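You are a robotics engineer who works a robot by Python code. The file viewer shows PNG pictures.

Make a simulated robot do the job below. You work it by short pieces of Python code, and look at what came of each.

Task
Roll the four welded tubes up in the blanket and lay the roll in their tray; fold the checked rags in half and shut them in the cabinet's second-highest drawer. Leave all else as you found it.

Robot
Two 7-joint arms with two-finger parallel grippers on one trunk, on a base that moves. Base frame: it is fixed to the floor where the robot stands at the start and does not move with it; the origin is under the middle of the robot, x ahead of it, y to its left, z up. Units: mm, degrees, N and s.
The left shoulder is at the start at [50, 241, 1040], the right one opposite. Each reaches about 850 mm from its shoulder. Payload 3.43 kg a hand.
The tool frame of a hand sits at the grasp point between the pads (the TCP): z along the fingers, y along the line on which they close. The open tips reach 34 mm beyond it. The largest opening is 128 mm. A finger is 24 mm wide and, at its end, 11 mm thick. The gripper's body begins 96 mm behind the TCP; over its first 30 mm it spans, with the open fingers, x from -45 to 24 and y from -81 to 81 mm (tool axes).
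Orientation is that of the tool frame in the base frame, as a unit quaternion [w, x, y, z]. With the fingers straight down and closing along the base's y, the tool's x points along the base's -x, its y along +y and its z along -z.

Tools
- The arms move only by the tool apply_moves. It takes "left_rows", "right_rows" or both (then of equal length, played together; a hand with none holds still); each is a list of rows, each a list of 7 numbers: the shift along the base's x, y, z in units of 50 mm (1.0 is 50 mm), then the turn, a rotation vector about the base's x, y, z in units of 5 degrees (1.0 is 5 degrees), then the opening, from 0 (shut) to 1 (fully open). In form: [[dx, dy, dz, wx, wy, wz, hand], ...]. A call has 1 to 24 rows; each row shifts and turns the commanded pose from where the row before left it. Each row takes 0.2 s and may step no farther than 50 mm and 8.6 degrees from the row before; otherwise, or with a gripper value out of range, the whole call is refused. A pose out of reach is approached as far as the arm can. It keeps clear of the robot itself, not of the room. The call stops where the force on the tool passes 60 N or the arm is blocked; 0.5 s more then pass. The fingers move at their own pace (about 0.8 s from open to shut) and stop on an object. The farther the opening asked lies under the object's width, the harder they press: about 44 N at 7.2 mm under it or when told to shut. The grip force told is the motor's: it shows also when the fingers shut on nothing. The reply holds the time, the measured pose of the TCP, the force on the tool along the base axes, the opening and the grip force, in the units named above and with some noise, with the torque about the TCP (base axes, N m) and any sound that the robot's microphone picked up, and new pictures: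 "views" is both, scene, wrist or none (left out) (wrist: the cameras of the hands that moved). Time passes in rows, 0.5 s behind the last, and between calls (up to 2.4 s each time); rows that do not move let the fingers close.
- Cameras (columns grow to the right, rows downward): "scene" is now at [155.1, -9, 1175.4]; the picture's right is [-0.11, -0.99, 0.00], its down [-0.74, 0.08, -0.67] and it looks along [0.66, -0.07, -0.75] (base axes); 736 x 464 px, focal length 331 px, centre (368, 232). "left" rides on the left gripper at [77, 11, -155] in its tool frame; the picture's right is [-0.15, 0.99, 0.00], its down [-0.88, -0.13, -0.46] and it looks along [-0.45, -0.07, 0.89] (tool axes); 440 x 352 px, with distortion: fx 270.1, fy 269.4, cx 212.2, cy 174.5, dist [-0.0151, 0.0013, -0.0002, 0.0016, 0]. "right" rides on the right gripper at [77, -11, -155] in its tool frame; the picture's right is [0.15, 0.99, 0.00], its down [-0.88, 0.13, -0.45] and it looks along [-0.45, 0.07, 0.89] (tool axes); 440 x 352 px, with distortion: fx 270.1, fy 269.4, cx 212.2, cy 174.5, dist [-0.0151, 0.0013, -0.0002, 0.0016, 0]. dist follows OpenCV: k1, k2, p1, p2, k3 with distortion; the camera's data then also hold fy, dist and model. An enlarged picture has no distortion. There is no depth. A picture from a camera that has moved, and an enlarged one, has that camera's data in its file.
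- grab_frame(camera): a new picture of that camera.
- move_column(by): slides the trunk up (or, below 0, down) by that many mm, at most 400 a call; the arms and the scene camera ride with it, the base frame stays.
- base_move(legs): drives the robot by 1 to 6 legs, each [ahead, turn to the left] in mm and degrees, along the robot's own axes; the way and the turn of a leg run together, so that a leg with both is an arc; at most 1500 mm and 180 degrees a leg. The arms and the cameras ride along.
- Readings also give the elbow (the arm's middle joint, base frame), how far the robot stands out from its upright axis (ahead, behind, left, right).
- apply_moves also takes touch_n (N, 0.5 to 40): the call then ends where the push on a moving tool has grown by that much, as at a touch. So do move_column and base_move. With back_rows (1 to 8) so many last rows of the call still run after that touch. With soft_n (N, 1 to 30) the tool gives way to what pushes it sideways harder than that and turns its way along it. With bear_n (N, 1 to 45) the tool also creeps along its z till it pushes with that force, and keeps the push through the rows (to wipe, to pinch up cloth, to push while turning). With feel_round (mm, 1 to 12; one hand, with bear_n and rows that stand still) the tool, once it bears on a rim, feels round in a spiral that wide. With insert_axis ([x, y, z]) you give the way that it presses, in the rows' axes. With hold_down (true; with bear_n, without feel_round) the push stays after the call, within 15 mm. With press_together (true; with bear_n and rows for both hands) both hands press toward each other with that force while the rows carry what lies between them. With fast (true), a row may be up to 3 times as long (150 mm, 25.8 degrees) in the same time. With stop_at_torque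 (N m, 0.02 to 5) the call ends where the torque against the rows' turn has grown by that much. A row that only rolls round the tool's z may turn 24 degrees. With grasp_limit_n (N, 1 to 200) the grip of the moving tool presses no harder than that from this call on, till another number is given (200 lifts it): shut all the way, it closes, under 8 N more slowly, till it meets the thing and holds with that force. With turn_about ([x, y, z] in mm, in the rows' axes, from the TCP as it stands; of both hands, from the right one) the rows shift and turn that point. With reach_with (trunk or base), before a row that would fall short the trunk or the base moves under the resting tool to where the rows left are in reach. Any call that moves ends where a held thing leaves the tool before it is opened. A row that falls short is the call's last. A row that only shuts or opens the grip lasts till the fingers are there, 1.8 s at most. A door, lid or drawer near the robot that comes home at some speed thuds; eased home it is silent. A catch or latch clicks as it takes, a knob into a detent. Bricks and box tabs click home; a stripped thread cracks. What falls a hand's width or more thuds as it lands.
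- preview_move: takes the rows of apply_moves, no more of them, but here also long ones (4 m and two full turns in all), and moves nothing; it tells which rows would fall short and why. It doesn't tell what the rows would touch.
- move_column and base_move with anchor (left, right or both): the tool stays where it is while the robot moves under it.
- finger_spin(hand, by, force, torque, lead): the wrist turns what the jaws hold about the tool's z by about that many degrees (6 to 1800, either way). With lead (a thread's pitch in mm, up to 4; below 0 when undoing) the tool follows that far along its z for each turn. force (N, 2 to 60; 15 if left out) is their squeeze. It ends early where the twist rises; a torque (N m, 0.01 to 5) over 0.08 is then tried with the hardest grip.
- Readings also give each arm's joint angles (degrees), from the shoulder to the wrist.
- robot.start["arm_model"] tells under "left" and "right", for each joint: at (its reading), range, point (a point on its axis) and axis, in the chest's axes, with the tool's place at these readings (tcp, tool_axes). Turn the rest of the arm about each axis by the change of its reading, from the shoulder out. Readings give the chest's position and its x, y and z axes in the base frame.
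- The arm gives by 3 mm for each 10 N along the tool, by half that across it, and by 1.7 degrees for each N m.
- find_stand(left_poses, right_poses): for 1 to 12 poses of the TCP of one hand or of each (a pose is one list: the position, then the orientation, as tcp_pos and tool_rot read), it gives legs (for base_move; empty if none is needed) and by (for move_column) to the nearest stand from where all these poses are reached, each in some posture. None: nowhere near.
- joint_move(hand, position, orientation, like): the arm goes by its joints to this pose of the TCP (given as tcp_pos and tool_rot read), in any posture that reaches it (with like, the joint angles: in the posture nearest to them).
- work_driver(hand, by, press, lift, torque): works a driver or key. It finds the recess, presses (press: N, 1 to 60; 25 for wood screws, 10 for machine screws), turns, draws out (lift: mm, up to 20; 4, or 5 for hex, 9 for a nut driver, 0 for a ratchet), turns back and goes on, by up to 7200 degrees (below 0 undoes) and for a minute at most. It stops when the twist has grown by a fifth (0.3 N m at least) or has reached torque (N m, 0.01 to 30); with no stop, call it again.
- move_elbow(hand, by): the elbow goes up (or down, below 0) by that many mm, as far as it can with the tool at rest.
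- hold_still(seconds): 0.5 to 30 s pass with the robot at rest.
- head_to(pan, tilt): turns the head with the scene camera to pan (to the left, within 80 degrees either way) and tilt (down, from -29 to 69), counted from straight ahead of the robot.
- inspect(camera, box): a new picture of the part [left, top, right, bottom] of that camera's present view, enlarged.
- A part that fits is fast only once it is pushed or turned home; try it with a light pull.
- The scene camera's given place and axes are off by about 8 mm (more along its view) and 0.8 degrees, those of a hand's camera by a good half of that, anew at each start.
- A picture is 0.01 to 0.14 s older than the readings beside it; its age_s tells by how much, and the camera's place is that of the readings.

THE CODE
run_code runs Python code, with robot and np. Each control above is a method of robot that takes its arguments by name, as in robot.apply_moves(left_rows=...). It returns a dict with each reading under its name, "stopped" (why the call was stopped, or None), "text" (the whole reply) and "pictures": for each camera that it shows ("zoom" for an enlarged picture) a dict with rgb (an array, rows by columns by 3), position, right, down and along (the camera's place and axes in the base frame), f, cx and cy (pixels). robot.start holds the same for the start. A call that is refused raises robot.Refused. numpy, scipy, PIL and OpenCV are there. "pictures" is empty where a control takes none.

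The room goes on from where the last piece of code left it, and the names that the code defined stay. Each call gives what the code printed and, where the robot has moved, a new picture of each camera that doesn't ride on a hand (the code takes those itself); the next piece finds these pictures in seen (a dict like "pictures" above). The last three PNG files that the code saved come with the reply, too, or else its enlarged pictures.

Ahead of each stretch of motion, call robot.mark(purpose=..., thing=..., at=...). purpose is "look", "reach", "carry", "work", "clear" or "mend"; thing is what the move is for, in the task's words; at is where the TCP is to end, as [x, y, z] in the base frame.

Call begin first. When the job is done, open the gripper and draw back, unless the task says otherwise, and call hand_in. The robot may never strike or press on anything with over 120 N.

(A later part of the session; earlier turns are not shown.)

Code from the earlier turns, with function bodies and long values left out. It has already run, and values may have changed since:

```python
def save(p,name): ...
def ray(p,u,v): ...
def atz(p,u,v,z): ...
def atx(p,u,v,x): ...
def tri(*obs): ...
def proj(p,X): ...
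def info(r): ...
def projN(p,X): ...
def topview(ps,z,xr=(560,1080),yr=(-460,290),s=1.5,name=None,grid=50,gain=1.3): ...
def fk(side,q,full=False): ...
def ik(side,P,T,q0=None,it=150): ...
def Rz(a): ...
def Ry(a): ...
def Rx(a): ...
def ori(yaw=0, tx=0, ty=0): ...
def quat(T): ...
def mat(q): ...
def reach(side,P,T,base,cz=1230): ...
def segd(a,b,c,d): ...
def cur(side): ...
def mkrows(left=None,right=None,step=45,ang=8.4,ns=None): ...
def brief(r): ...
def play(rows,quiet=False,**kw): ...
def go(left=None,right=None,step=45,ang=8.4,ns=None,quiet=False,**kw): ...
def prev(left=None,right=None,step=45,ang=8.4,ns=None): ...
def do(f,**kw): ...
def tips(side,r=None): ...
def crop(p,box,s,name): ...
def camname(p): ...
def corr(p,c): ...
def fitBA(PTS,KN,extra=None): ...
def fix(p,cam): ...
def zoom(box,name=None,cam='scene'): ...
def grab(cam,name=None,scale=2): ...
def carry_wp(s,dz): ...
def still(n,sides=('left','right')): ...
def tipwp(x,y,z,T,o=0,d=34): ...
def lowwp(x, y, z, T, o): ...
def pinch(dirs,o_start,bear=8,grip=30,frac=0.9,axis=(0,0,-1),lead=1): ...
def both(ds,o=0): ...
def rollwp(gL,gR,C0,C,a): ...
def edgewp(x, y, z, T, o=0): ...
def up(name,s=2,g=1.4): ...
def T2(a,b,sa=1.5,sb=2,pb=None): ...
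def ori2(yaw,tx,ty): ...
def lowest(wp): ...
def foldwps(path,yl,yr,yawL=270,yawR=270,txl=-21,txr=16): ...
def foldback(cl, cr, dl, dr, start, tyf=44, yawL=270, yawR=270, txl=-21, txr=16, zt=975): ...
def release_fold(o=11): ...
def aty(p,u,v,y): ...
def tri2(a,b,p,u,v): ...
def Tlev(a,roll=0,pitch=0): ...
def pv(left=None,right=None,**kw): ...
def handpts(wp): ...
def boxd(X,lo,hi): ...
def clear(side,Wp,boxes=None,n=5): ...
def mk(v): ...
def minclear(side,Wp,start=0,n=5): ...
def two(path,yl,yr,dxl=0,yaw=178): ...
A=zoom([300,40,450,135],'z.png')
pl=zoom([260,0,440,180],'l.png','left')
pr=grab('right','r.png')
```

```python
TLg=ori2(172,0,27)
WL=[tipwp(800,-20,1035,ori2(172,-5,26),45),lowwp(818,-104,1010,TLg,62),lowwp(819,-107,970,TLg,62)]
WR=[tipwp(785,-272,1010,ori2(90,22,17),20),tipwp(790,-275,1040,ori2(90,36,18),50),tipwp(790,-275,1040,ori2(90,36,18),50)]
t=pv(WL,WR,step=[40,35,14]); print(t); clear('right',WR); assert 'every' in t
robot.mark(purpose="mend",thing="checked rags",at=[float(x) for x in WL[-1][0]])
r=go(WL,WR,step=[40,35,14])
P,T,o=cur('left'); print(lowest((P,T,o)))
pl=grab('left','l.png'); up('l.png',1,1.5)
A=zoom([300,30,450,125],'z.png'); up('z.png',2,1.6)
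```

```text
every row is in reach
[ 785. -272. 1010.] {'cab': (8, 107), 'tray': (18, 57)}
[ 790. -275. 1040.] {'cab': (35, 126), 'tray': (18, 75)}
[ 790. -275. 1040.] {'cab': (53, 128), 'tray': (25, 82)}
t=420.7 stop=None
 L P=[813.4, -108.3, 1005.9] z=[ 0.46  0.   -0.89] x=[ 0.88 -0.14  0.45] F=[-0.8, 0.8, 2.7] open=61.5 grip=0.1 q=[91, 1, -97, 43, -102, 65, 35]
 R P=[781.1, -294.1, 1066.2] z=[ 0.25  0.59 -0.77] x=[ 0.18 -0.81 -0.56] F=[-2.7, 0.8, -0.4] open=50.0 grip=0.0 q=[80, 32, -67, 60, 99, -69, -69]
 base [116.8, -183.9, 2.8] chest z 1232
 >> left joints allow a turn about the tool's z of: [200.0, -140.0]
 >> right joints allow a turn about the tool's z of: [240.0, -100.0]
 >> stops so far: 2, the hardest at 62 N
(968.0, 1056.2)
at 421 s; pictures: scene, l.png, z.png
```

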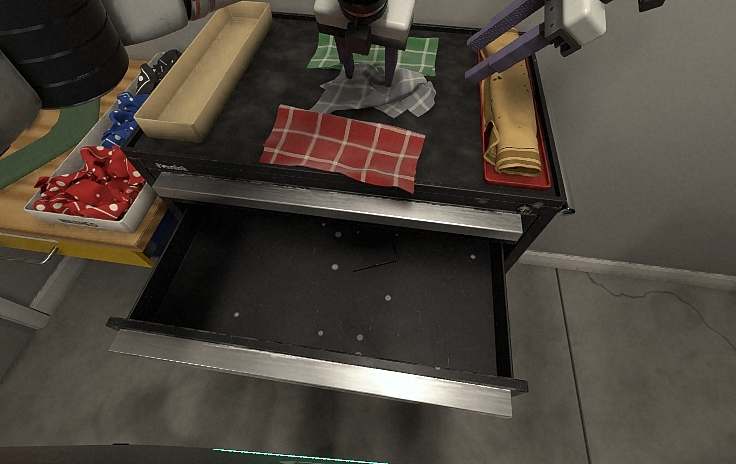

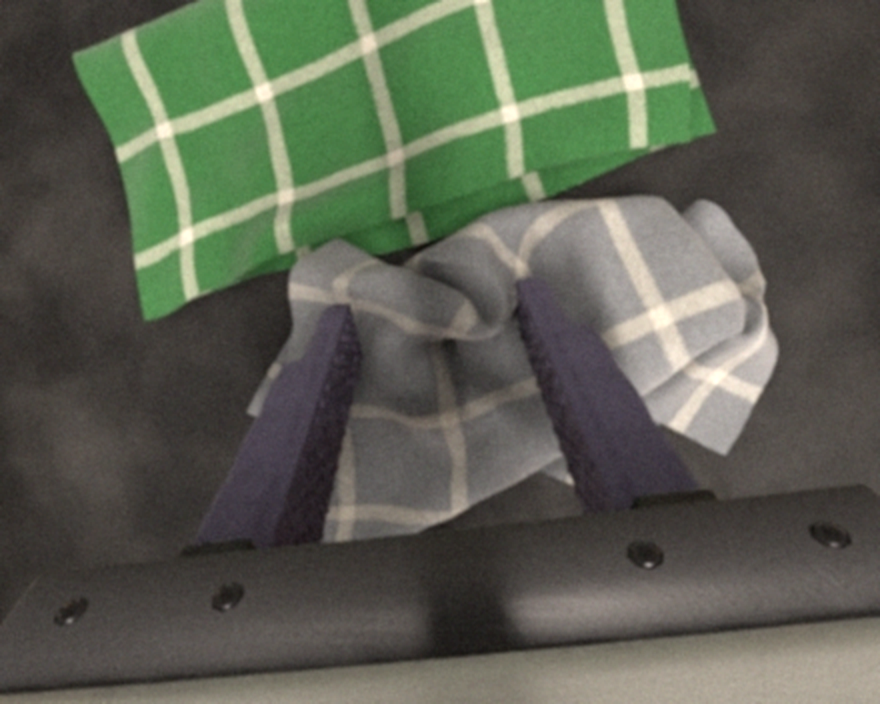

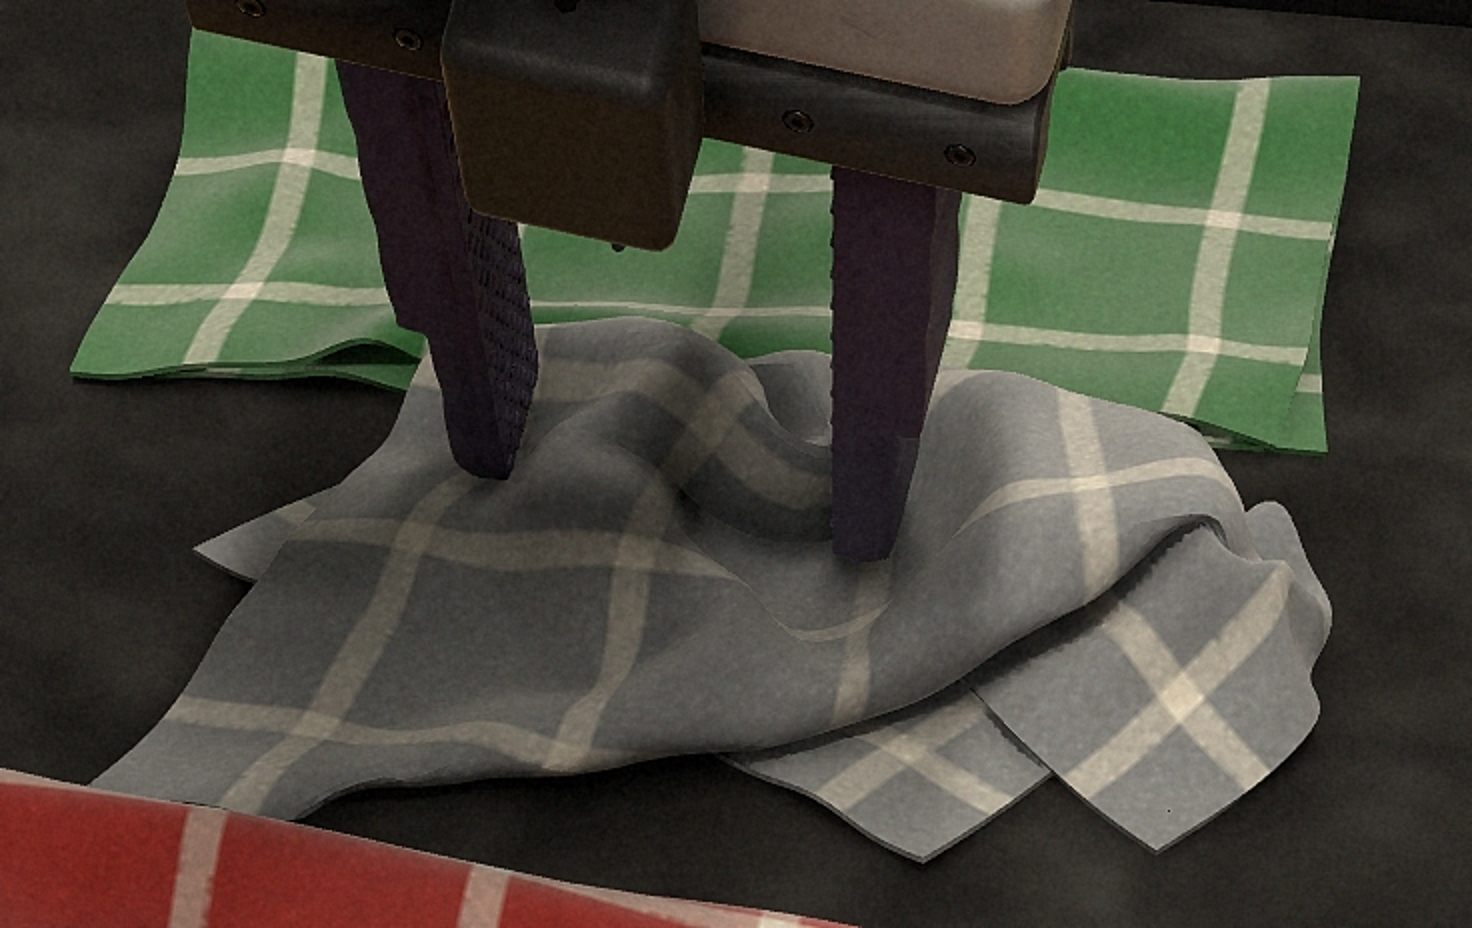

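```python
P,T,o=cur('left'); S=np.array([840,-200,959.])
r=go([(P,T,0)],None,ns=[8],grasp_limit_n=200)
TL=ori2(172,-14,27)
WL=[tipwp(830,-125,1005,ori2(172,-6,27),0),tipwp(833,-168,1035,TL,0)]
print(pv(WL+[tipwp(828,-155,1085,TL,0)],None))
r=go(WL,None,step=15,quiet=True); print(r['stopped'])
P,T,o=cur('left'); u=np.array([-0.1,0.3,0.95])
r=go([(P+45*u,T,0)],None,step=5,touch_n=8)
pr=grab('right','r.png'); up('r.png',1,1.6)
A=zoom([320,20,470,115],'z.png'); up('z.png',2,1.6)
```

```text
t=424.5 stop=None
 L P=[813.1, -108.7, 1005.6] z=[ 0.46  0.   -0.89] x=[ 0.88 -0.14  0.45] F=[-0.2, 0.8, 2.7] open=3.9 grip=44.2 q=[91, 1, -97, 43, -102, 65, 35]
 R P=[781.2, -294.6, 1066.1] z=[ 0.25  0.59 -0.77] x=[ 0.18 -0.81 -0.56] F=[-2.6, 0.7, -0.2] open=50.0 grip=0.1 q=[80, 32, -67, 60, 99, -69, -69]
 base [116.8, -183.9, 2.8] chest z 1232
 >> left joints allow a turn about the tool's z of: [200.0, -140.0]
 >> stops so far: 2, the hardest at 62 N
every row is in reach
None
t=429.2 stop=stopped in row 10 (left hand): the force on the tool changed by as much as was asked; the commanded pose now lies on the row's line, as far along as the tool got
 L P=[813.7, -148.8, 1095.6] z=[ 0.43 -0.25 -0.87] x=[ 0.87 -0.14  0.47] F=[-0.9, 0.8, -5.4] open=3.7 grip=43.9 q=[95, 2, -86, 41, -92, 67, 25]
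 R P=[781.8, -294.8, 1065.9] z=[ 0.25  0.59 -0.77] x=[ 0.18 -0.81 -0.56] F=[-2.6, 0.5, -0.6] open=50.0 grip=0.0 q=[80, 32, -67, 60, 99, -69, -69]
 base [116.8, -183.9, 2.8] chest z 1232
 >> left joints allow a turn about the tool's z of: [190.0, -140.0]
 >> stops so far: 2, the hardest at 62 N
 >> stopped in row 10 (left hand): the force on the tool changed by as much as was asked; the commanded pose now lies on the row's line, as far along as the tool got
at 429 s; pictures: scene, r.png, z.png
```

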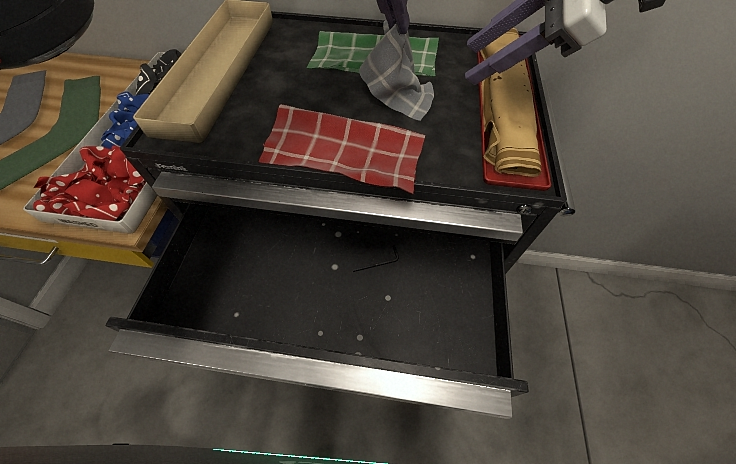

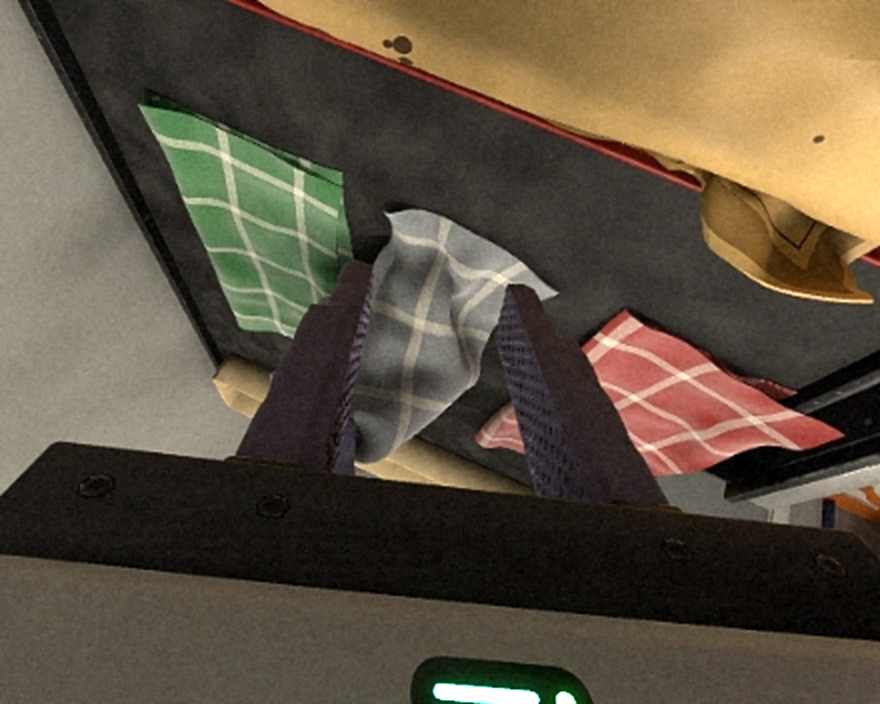

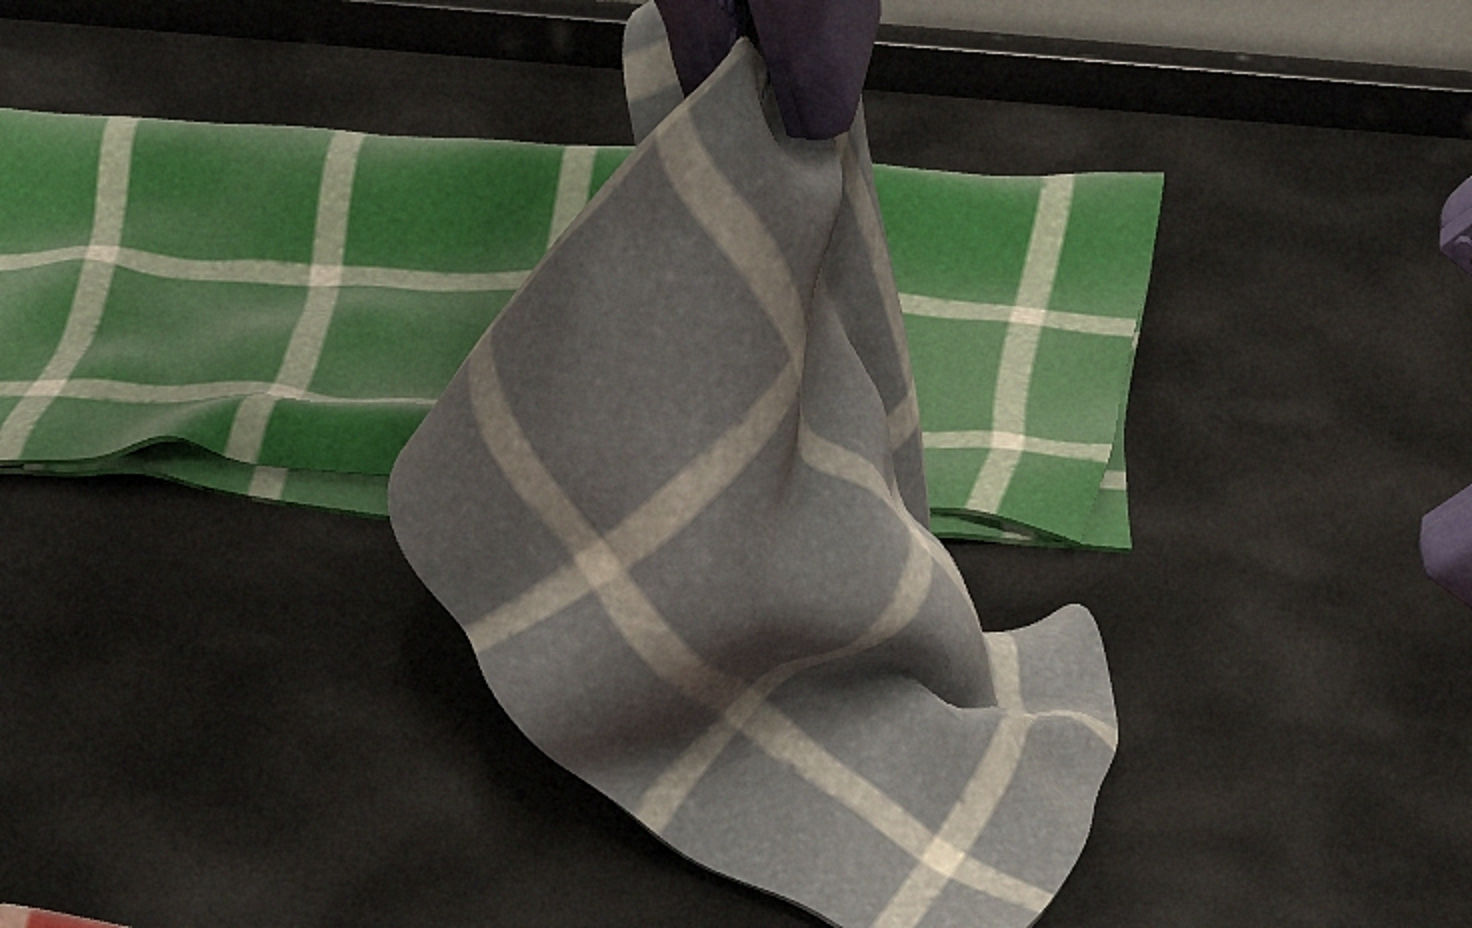

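```python
def handcloud(wp):
    P,T,o=wp; pts=[]
    for (x0,x1,y0,y1,z0,z1) in [(-45,30,-81,81,-160,-96),(-92,-45,-25,25,-160,-96),(45,108,-35,35,-185,-135),(-50,50,-50,50,-260,-160),(-12,12,-o/2-22,o/2+22,-96,34)]:
        g=np.array(np.meshgrid(np.linspace(x0,x1,6),np.linspace(y0,y1,8),np.linspace(z0,z1,6))).reshape(3,-1).T; pts.append(g)
    return P+np.vstack(pts)@T.T
from scipy.spatial import cKDTree
def handgap(a,b): return round(cKDTree(handcloud(a)).query(handcloud(b))[0].min())
TL=ori2(172,-32,27); wl=tipwp(*(S+113*np.array([-0.1,0.52,0.85])),TL,4)
TRr=ori2(90,45,26); rope=S+52*np.array([-0.1,0.52,0.85])
wr=tipwp(*(rope+[-4,0,0]+14*TRr[:,2]),TRr,50); wr0=tipwp(*(rope+[-4,0,0]-45*TRr[:,2]),TRr,50)
print(np.round(wl[0]+34*TL[:,2]),np.round(wr[0]+34*TRr[:,2]),handgap(wl,wr),lowest(wr))
print(pv([(wl[0],TL,0)]*2,[wr0,wr],step=20)); clear('right',[wr0,wr])
print(handgap((wl[0]+[0,15,25],TL,4),(wr[0]+[0,-15,30],TRr,4)))
```

```text
[ 829. -141. 1055.] [ 835. -163.  994.] 39 (971.5, 1013.2)
every row is in reach
[ 817. -205. 1032.] {'cab': (39, 82), 'tray': (30, 31)}
[ 835. -163.  994.] {'cab': (2, 44), 'tray': (54, 0)}
57
at 429 s; pictures: scene
```

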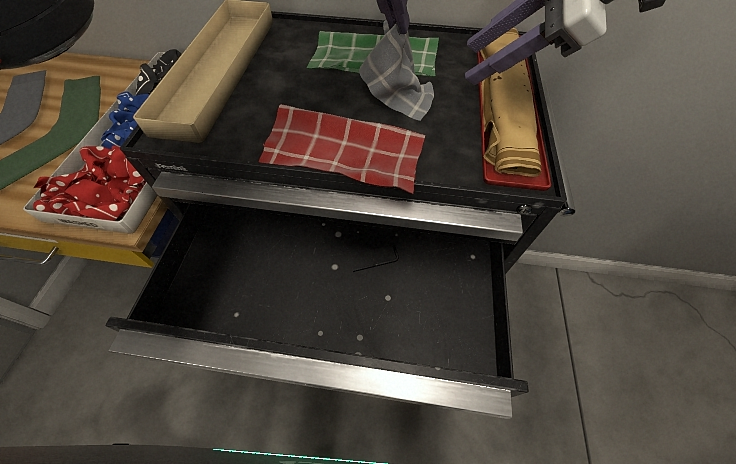

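```python
TL=ori2(172,-36,27); wl=tipwp(*(S+113*np.array([-0.1,0.52,0.85])),TL,4)
TRr=ori2(90,37,26); rope=S+55*np.array([-0.1,0.52,0.85])
wr=tipwp(*(rope+[-4,0,0]+13*TRr[:,2]),TRr,50); wr0=tipwp(*(rope+[-4,0,0]-40*TRr[:,2]+[0,-8,0]),TRr,50)
print(np.round(wr[0]+34*TRr[:,2]),handgap(wl,wr),handgap(wl,wr0),lowest(wr))
t=pv([(wl[0],TL,0)]*2,[wr0,wr],step=20); print(t); clear('right',[wr0,wr])
assert 'every' in t and handgap(wl,wr)>18
robot.mark(purpose="mend",thing="checked rags",at=[float(x) for x in wr[0]])
r=go([(wl[0],TL,0)],[wr0],step=20,ang=5)
pr=grab('right','r.png'); up('r.png',1,1.6)
A=zoom([320,20,470,115],'z.png'); up('z.png',2,1.6)
```

```text
[ 835. -164.  996.] 32 39 (974.7, 1039.1)
every row is in reach
[ 816. -203. 1034.] {'cab': (43, 108), 'tray': (31, 57)}
[ 835. -164.  996.] {'cab': (5, 70), 'tray': (70, 19)}
t=431.0 stop=None
 L P=[816.3, -120.8, 1082.3] z=[ 0.37 -0.59 -0.72] x=[ 0.84 -0.11  0.52] F=[-0.7, -2.7, -4.6] open=3.7 grip=43.8 q=[86, 13, -74, 44, -78, 60, 4]
 R P=[804.5, -224.4, 1060.7] z=[ 0.35  0.6  -0.72] x=[ 0.26 -0.8  -0.54] F=[-2.1, 1.2, 0.4] open=50.0 grip=0.0 q=[79, 24, -68, 59, 92, -59, -67]
 base [116.8, -184.0, 2.8] chest z 1232
 >> left joints allow a turn about the tool's z of: [170.0, -170.0]
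 >> right joints allow a turn about the tool's z of: [240.0, -100.0]
 >> stops so far: 2, the hardest at 62 N
at 431 s; pictures: scene, r.png, z.png
```

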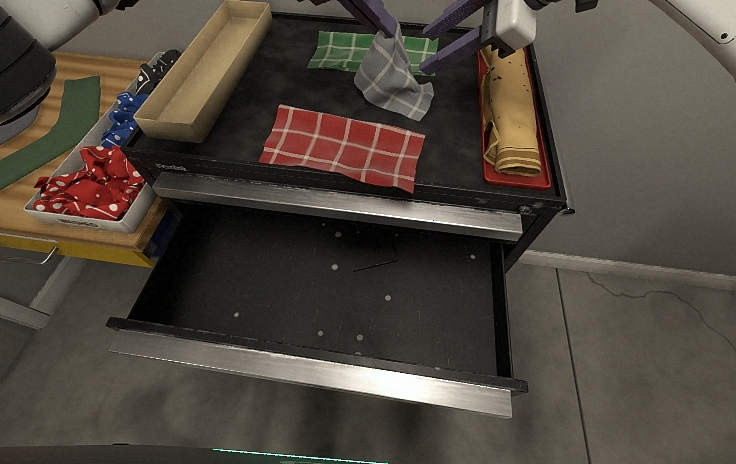

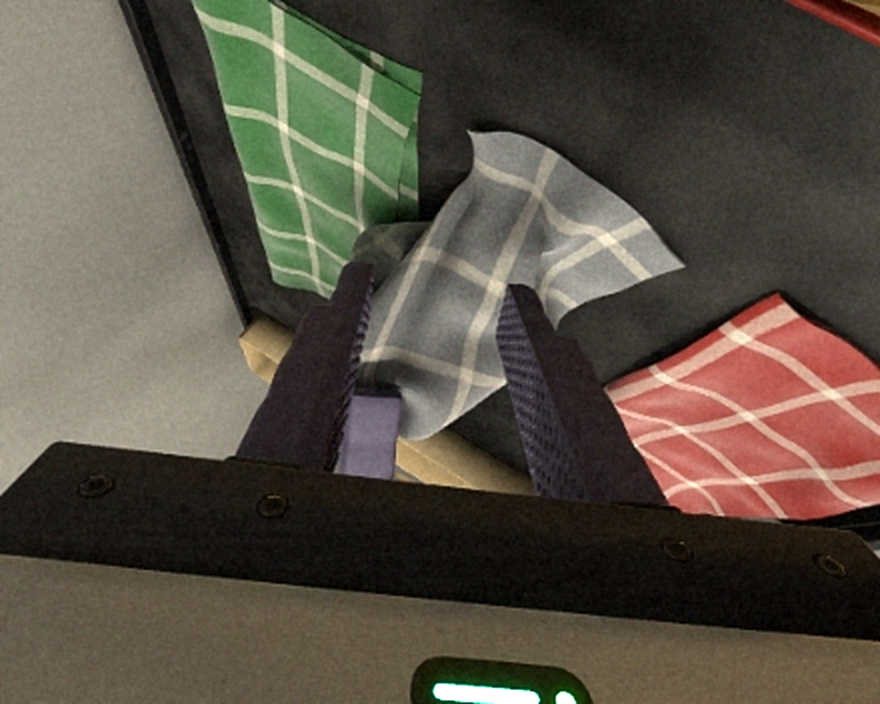

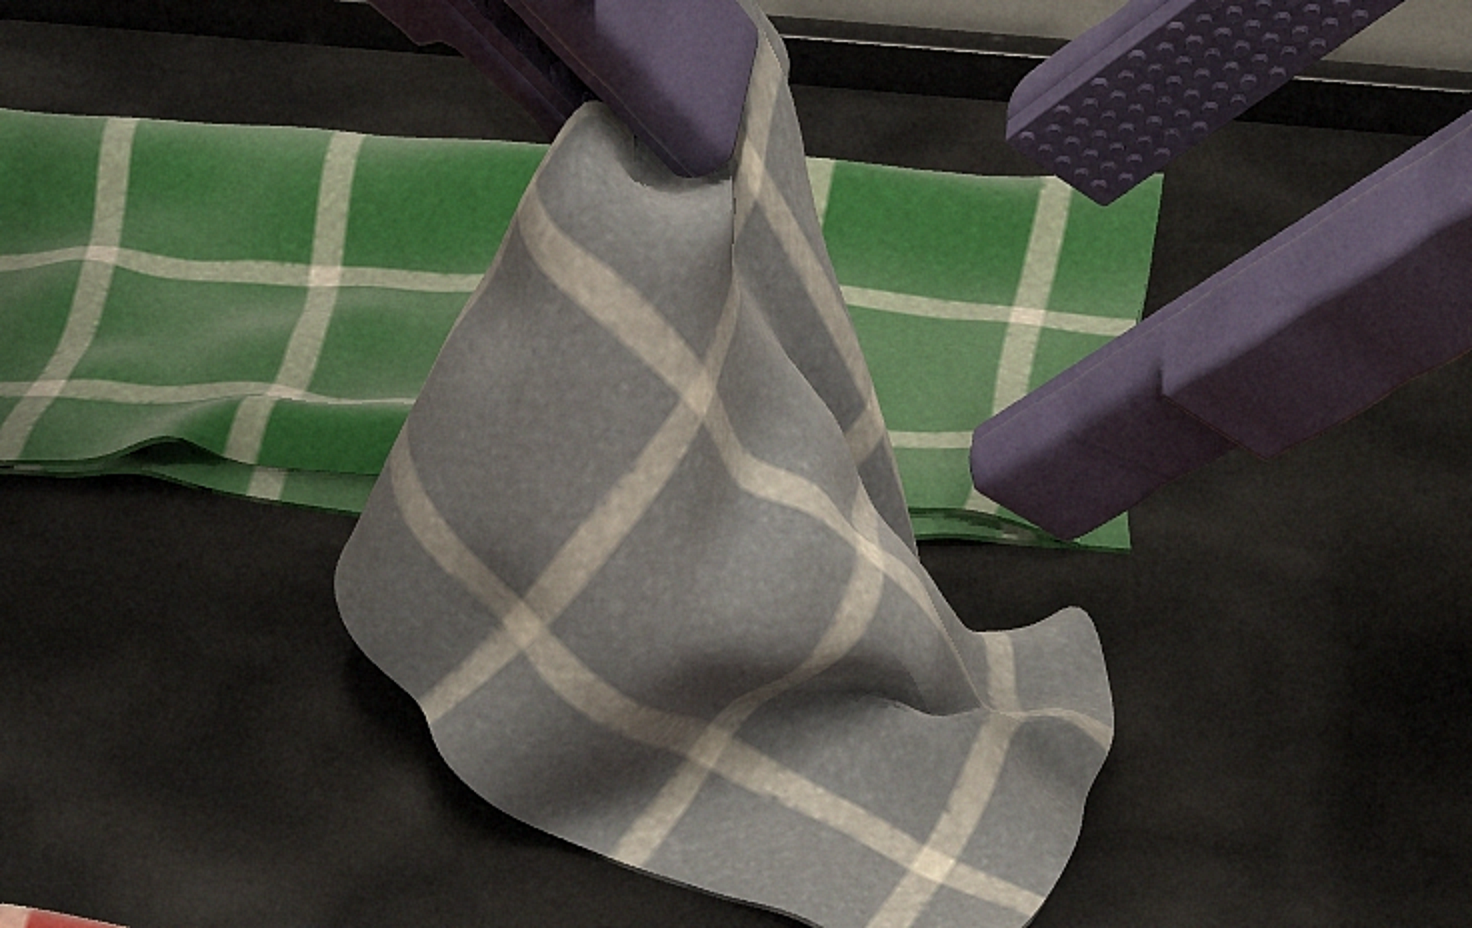

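```python
wr=tipwp(*(rope+[-4,0,2]+18*TRr[:,2]),TRr,50); print(lowest(wr),handgap(cur('left'),wr))
r=go(None,[wr,(wr[0],TRr,0)],step=15,ns=[0,7],grasp_limit_n=200)
pr=grab('right','r.png'); up('r.png',1,1.6)
A=zoom([320,20,470,115],'z.png'); up('z.png',2,1.6)
```

```text
(973.1, 1037.5) 34
t=440.3 stop=None
 L P=[815.6, -121.3, 1080.6] z=[ 0.36 -0.58 -0.72] x=[ 0.85 -0.11  0.52] F=[-3.3, -3.3, -7.2] open=3.7 grip=44.2 q=[86, 13, -74, 43, -78, 61, 3]
 R P=[825.3, -180.9, 1019.4] z=[ 0.35  0.6  -0.72] x=[ 0.26 -0.8  -0.54] F=[0.3, -0.4, 1.4] open=6.5 grip=7.9 q=[77, 14, -68, 46, 91, -56, -73]
 base [116.8, -183.9, 2.8] chest z 1232
 >> right joints allow a turn about the tool's z of: [240.0, -90.0]
 >> stops so far: 2, the hardest at 62 N
at 440 s; pictures: scene, r.png, z.png
```

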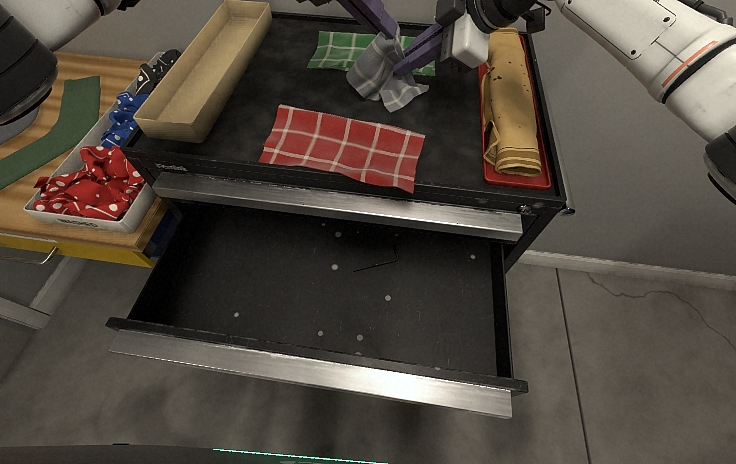

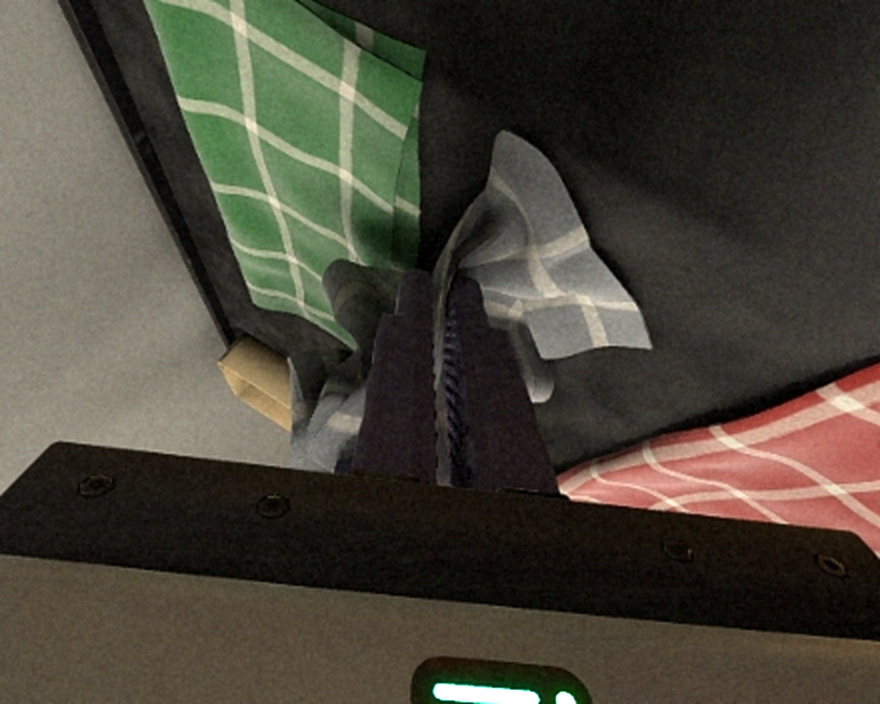

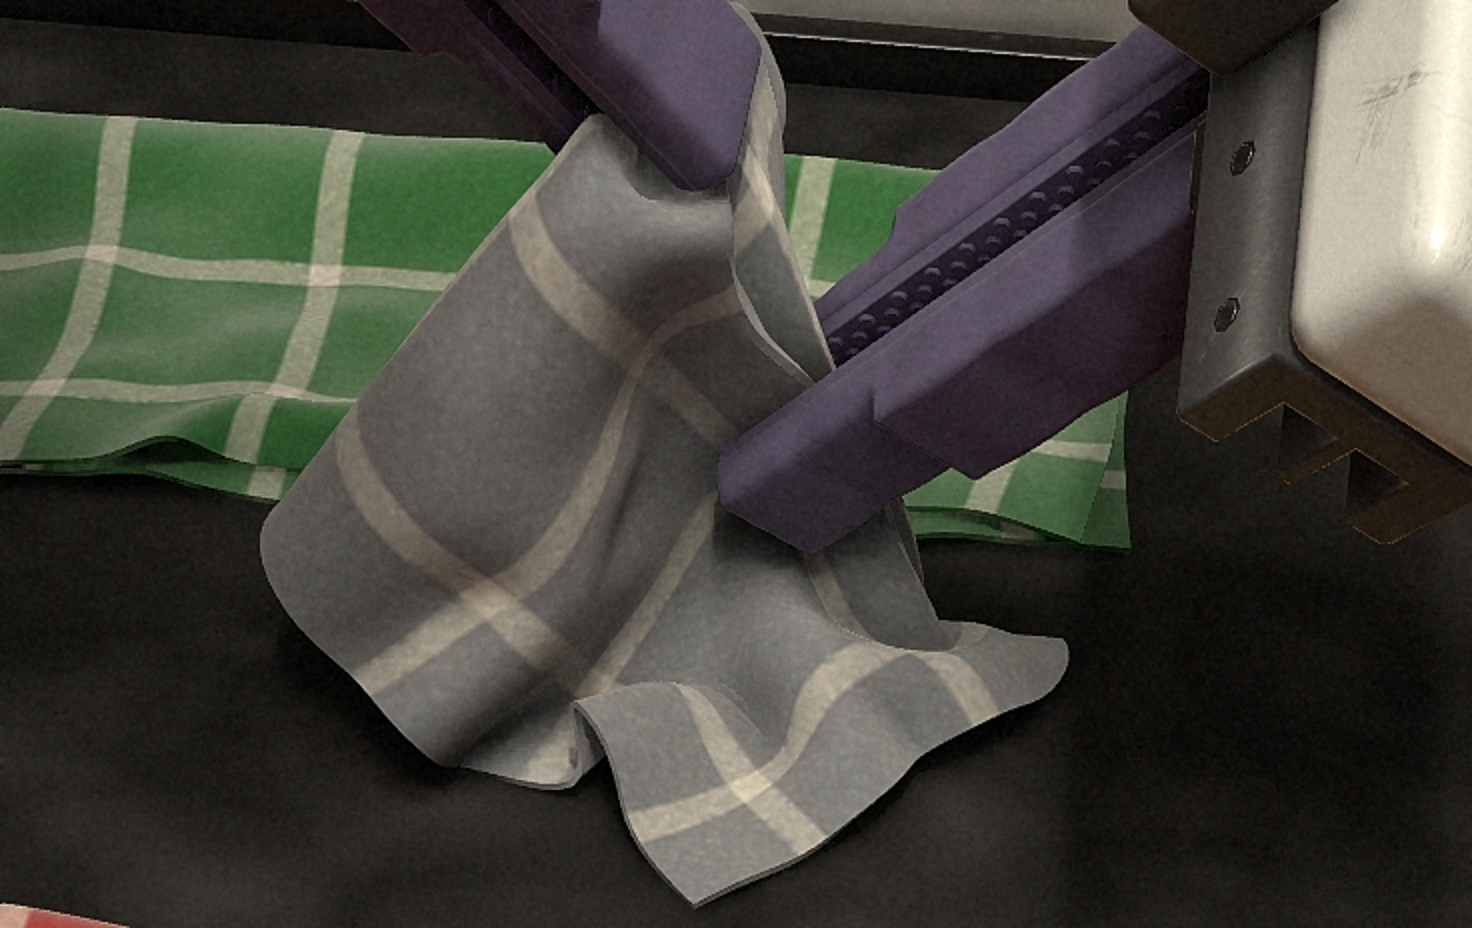

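```python
def pull(dl,dr,n,touch,stepmm=3):
    rows={}
    if dl is not None: rows['left']=[[*(float(x) for x in np.array(dl)*stepmm/50),0,0,0,0]]*n
    if dr is not None: rows['right']=[[*(float(x) for x in np.array(dr)*stepmm/50),0,0,0,0]]*n
    r=play(rows,True,touch_n=touch)
    print(r['stopped'])
    for s in ('left','right'):
        P,T,o=cur(s); print(' ',s,np.round(P+34*T[:,2],1),'F',r[s+'_force'],round(float(np.linalg.norm(r[s+'_force'])),1),'open',o,r[s+'_grasp_force'])
    return r
r=play({'right':[[0,0,0,0,0,0,0]]*2},True); print(r['right_opening'],r['right_grasp_force'])
r=pull([-0.1,0.35,0.93],[0,-0.15,1],10,25)
```

```text
6.5 8.5
None
  left [ 824.  -139.2 1069.7] F [-2.5, -14.2, -25.1] 28.9 open 3.7 44.0
  right [ 837.5 -166.  1008.4] F [2.1, 2.7, -19.7] 20.0 open 7.3 12.9
at 443 s; pictures: scene
```

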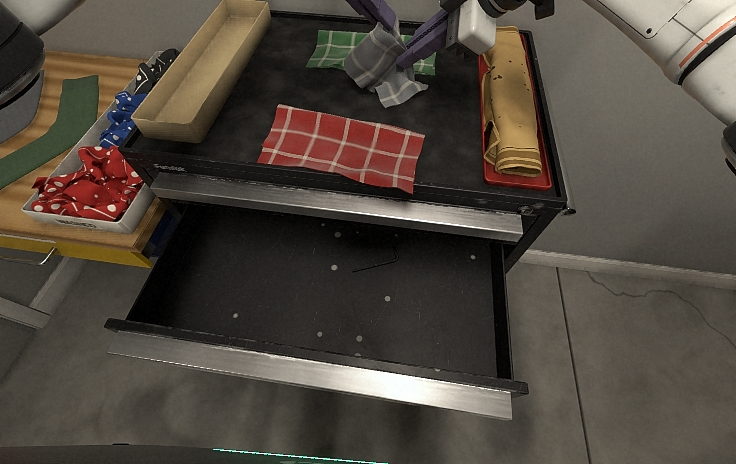

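```python
r=play({'right':[[0,0,0,0,0,0,0]]*3},True,grasp_limit_n=60); print(r['right_opening'],r['right_grasp_force'],r['right_force'],r['left_force'],r['stopped'])
print(r['text'][-500:])
```

```text
7.3 12.3 [1.9, 2.7, -19.7] [-2.5, -14.0, -25.0] None
orce: 12.3
right_joint angles: [80.3, 14.6, -70.3, 46.0, 93.5, -58.6, -71.7]
right_elbow: [480.0, -466.0, 1187.0]
right joints allow a turn about the tool's z of: [240.0, -100.0]
trunk travel left (down, up): [-403.0, -2.0]
robot x, y, heading: [116.8, -183.9, 2.8]
stands out: [740.0, 280.0, 360.0, 370.0]
chest position: [117.4, -185.5, 1232.2]
chest axes: [[0.9986, 0.0526, -0.005], [-0.0526, 0.9986, 0.0016], [0.005, -0.0014, 1.0]]
head pan, tilt: [3.9, 57.9]
stops so far: 2, the hardest at 62 N
at 445 s; pictures: scene
```

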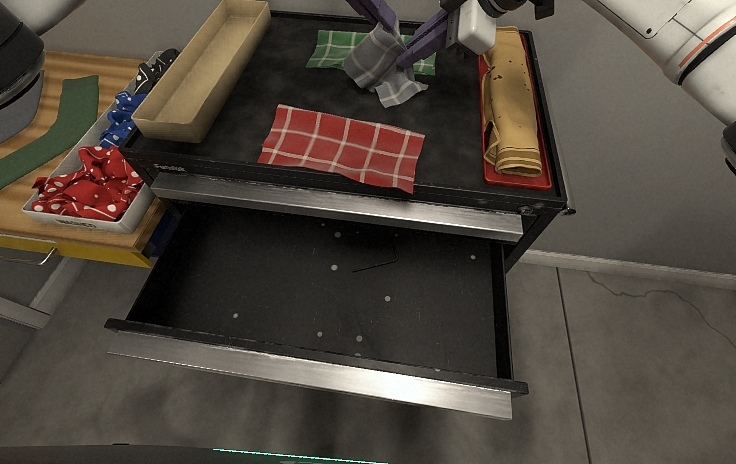

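```python
rows=[[0,0.03,-0.17,0,0,0,0],[0,0.03,-0.17,0,0,0,0],[0,0,0,0,0,0,16/128],[0,0,0,0,0,0,0],[0,0,0,0,0,0,0]]
r=play({'right':rows},grasp_limit_n=200)
A=zoom([320,20,470,115],'z.png'); up('z.png',2,1.6)
```

```text
t=448.0 stop=None
 L P=[811.5, -117.6, 1094.0] z=[ 0.34 -0.58 -0.74] x=[ 0.86 -0.13  0.49] F=[-2.8, -10.3, -24.7] open=3.7 grip=43.7 q=[88, 13, -74, 43, -77, 64, 4]
 R P=[825.4, -182.5, 1030.9] z=[ 0.34  0.6  -0.73] x=[ 0.25 -0.8  -0.54] F=[-0.3, 1.8, -5.1] open=3.9 grip=44.1 q=[79, 14, -69, 46, 92, -57, -71]
 base [116.8, -183.9, 2.8] chest z 1232
 >> right joints allow a turn about the tool's z of: [240.0, -100.0]
 >> stops so far: 2, the hardest at 62 N
at 448 s; pictures: scene, z.png
```

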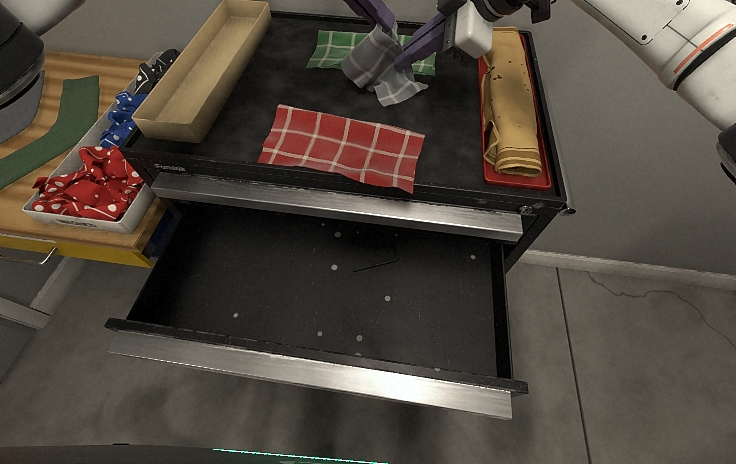

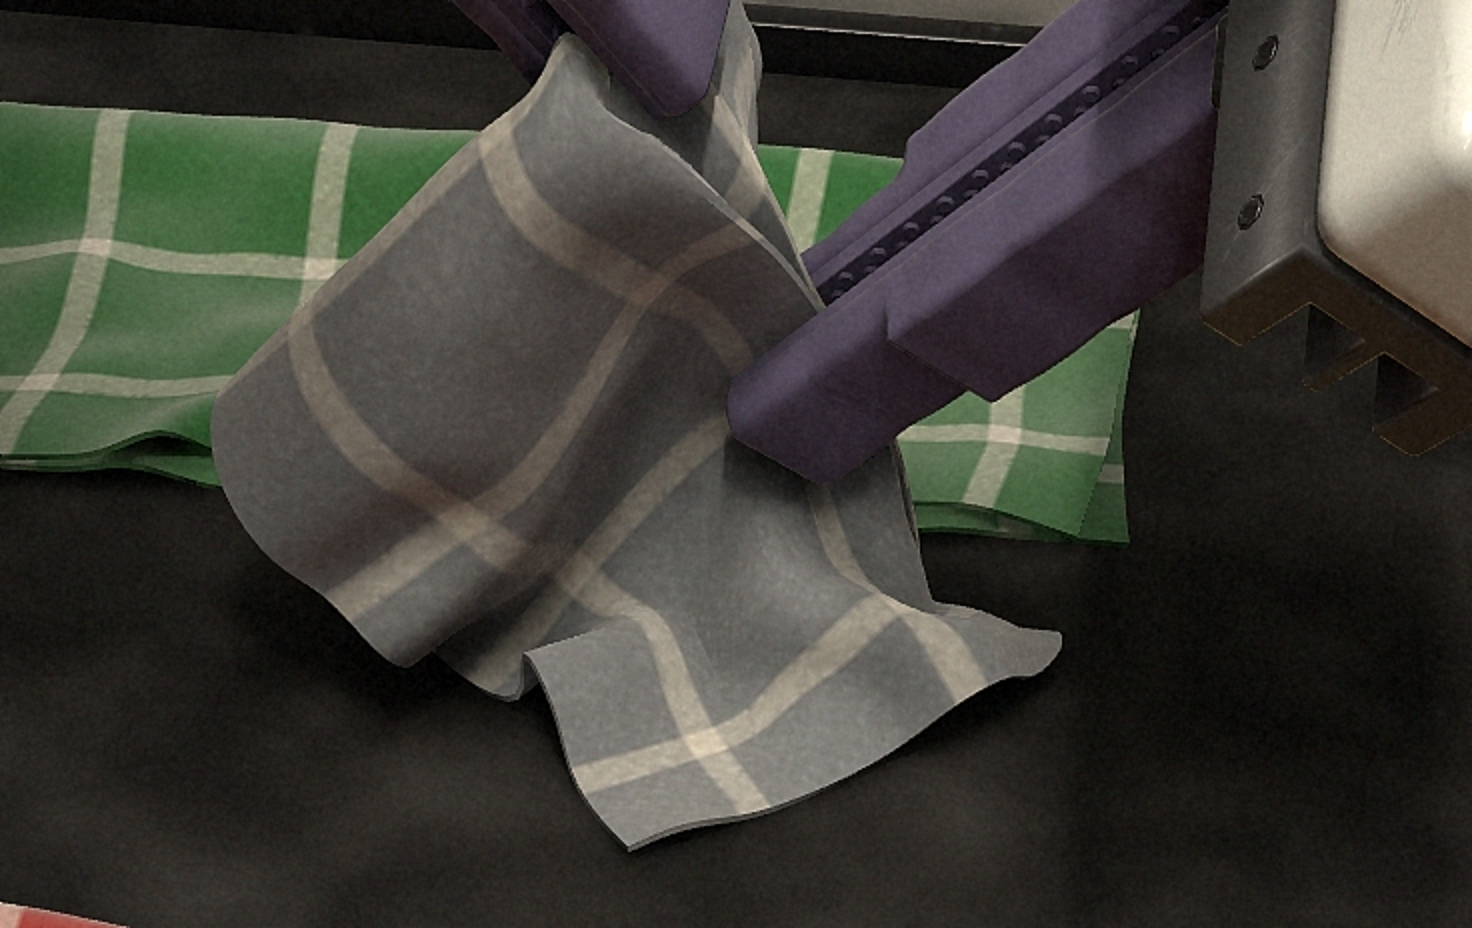

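```python
r=pull(np.array([-0.1,0.25,0.95])*0.65,[0,-0.15,1],14,25)
```

```text
stopped in row 8 (right hand): the force on the tool changed by as much as was asked; the commanded pose now lies on the row's line, as far along as the tool got
  left [ 819.  -139.  1069.4] F [-1.8, -6.2, -13.5] 15.0 open 3.7 44.1
  right [ 834.5 -163.3 1007.1] F [-0.5, -5.6, -17.7] 18.6 open 3.7 44.0
at 451 s; pictures: scene
```

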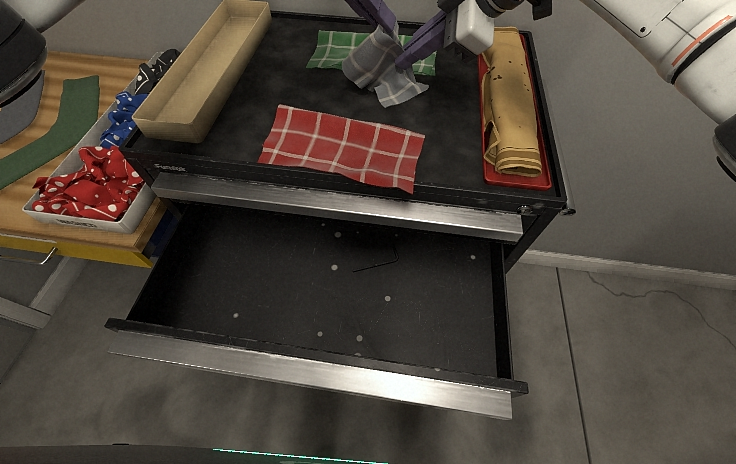

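```python
r=pull(np.array([-0.05,0.3,0.95]),[0,-0.15,1],7,None) if False else None
def pull2(dl,dr,n,stepmm=3):
    rows={}
    if dl is not None: rows['left']=[[*(float(x) for x in np.array(dl)*stepmm/50),0,0,0,0]]*n
    if dr is not None: rows['right']=[[*(float(x) for x in np.array(dr)*stepmm/50),0,0,0,0]]*n
    r=play(rows,True)
    print(r['stopped'])
    for s in ('left','right'):
        P,T,o=cur(s); print(' ',s,np.round(P+34*T[:,2],1),'F',r[s+'_force'],round(float(np.linalg.norm(r[s+'_force'])),1),'open',o,r[s+'_grasp_force'])
    print('  sum',np.round(np.array(r['left_force'])+r['right_force'],1))
    return r
r=pull2([0,0.25,0.97],[0,-0.2,0.98],7)
```

```text
None
  left [ 819.8 -140.9 1076.6] F [-0.7, -17.3, -33.9] 38.1 open 3.7 44.2
  right [ 834.9 -167.3 1012.3] F [-1.5, 1.5, -37.8] 37.9 open 3.9 43.8
  sum [ -2.2 -15.8 -71.7]
at 453 s; pictures: scene
```

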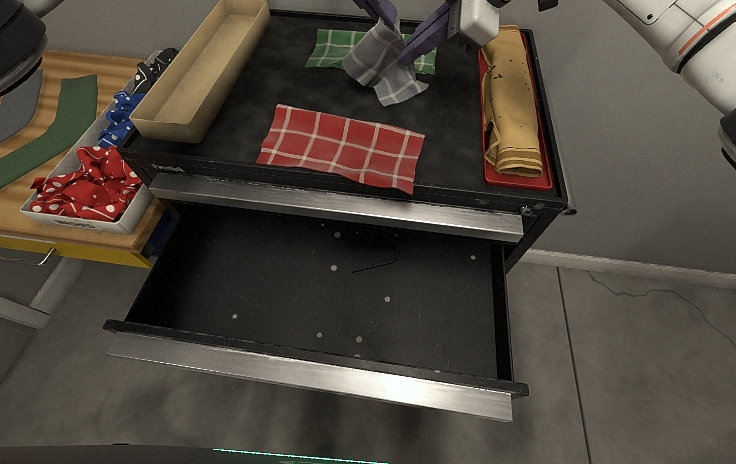

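```python
r=pull2([0,0.15,0.98],[0,-0.2,0.98],7,2)
A=zoom([380,55,450,105],'z.png'); up('z.png',2,1.8)
pr=zoom([200,50,300,130],'r.png','right'); up('r.png',2,1.9)
```

```text
None
  left [ 821.2 -140.9 1087.2] F [-0.7, -19.8, -35.2] 40.4 open 3.7 44.0
  right [ 834.3 -170.4 1017.1] F [0.2, 3.4, -47.8] 47.9 open 3.9 43.9
  sum [ -0.5 -16.4 -83. ]
at 456 s; pictures: scene, z.png, r.png
```

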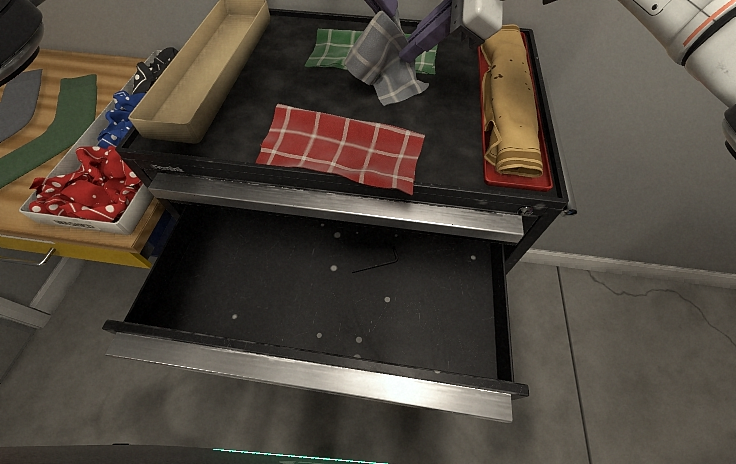

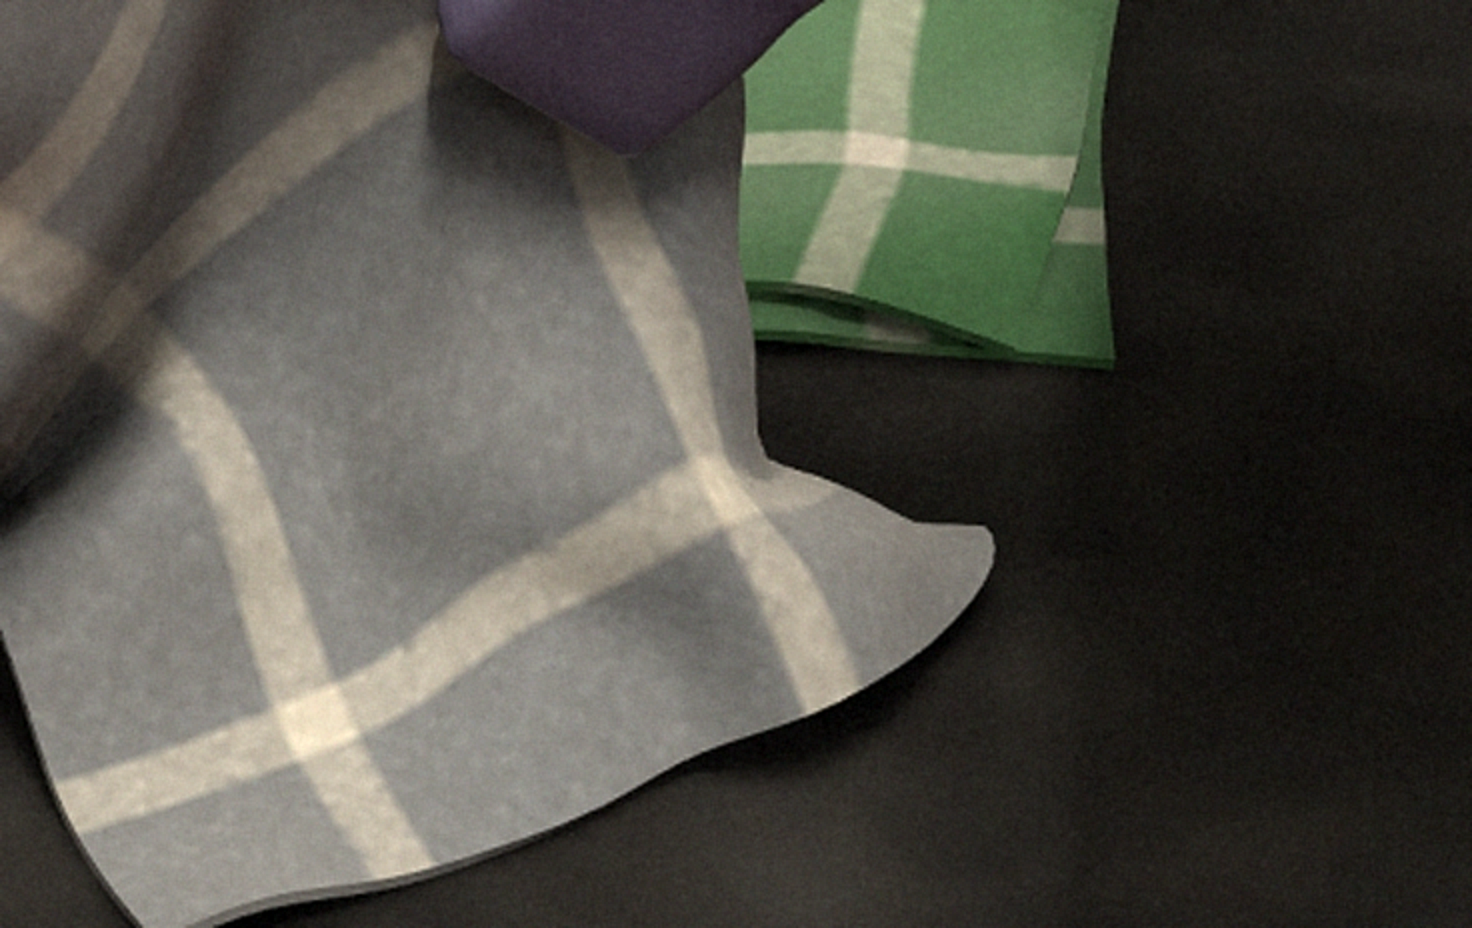

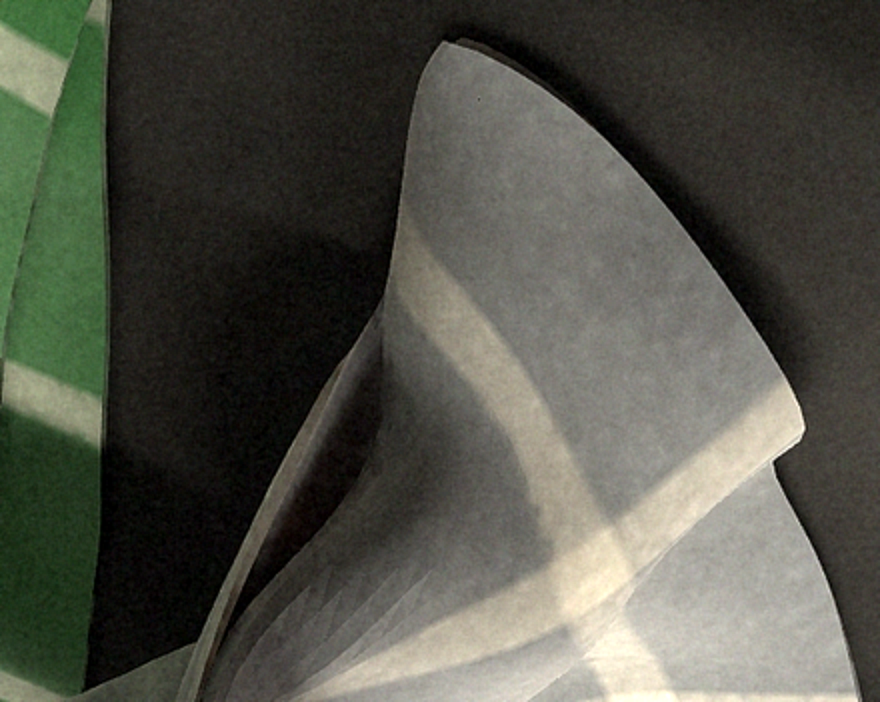

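```python
r=pull2([0,0.15,0.98],np.array([0,-0.2,0.98])*0.5,8,2)
```

```text
None
  left [ 822.1 -134.7 1111.2] F [0.5, -12.0, -23.2] 26.1 open 2.7 43.8
  right [ 833.4 -173.6 1023.5] F [-0.2, 1.0, -49.7] 49.7 open 3.7 44.2
  sum [  0.3 -11.  -72.9]
at 458 s; pictures: scene
```

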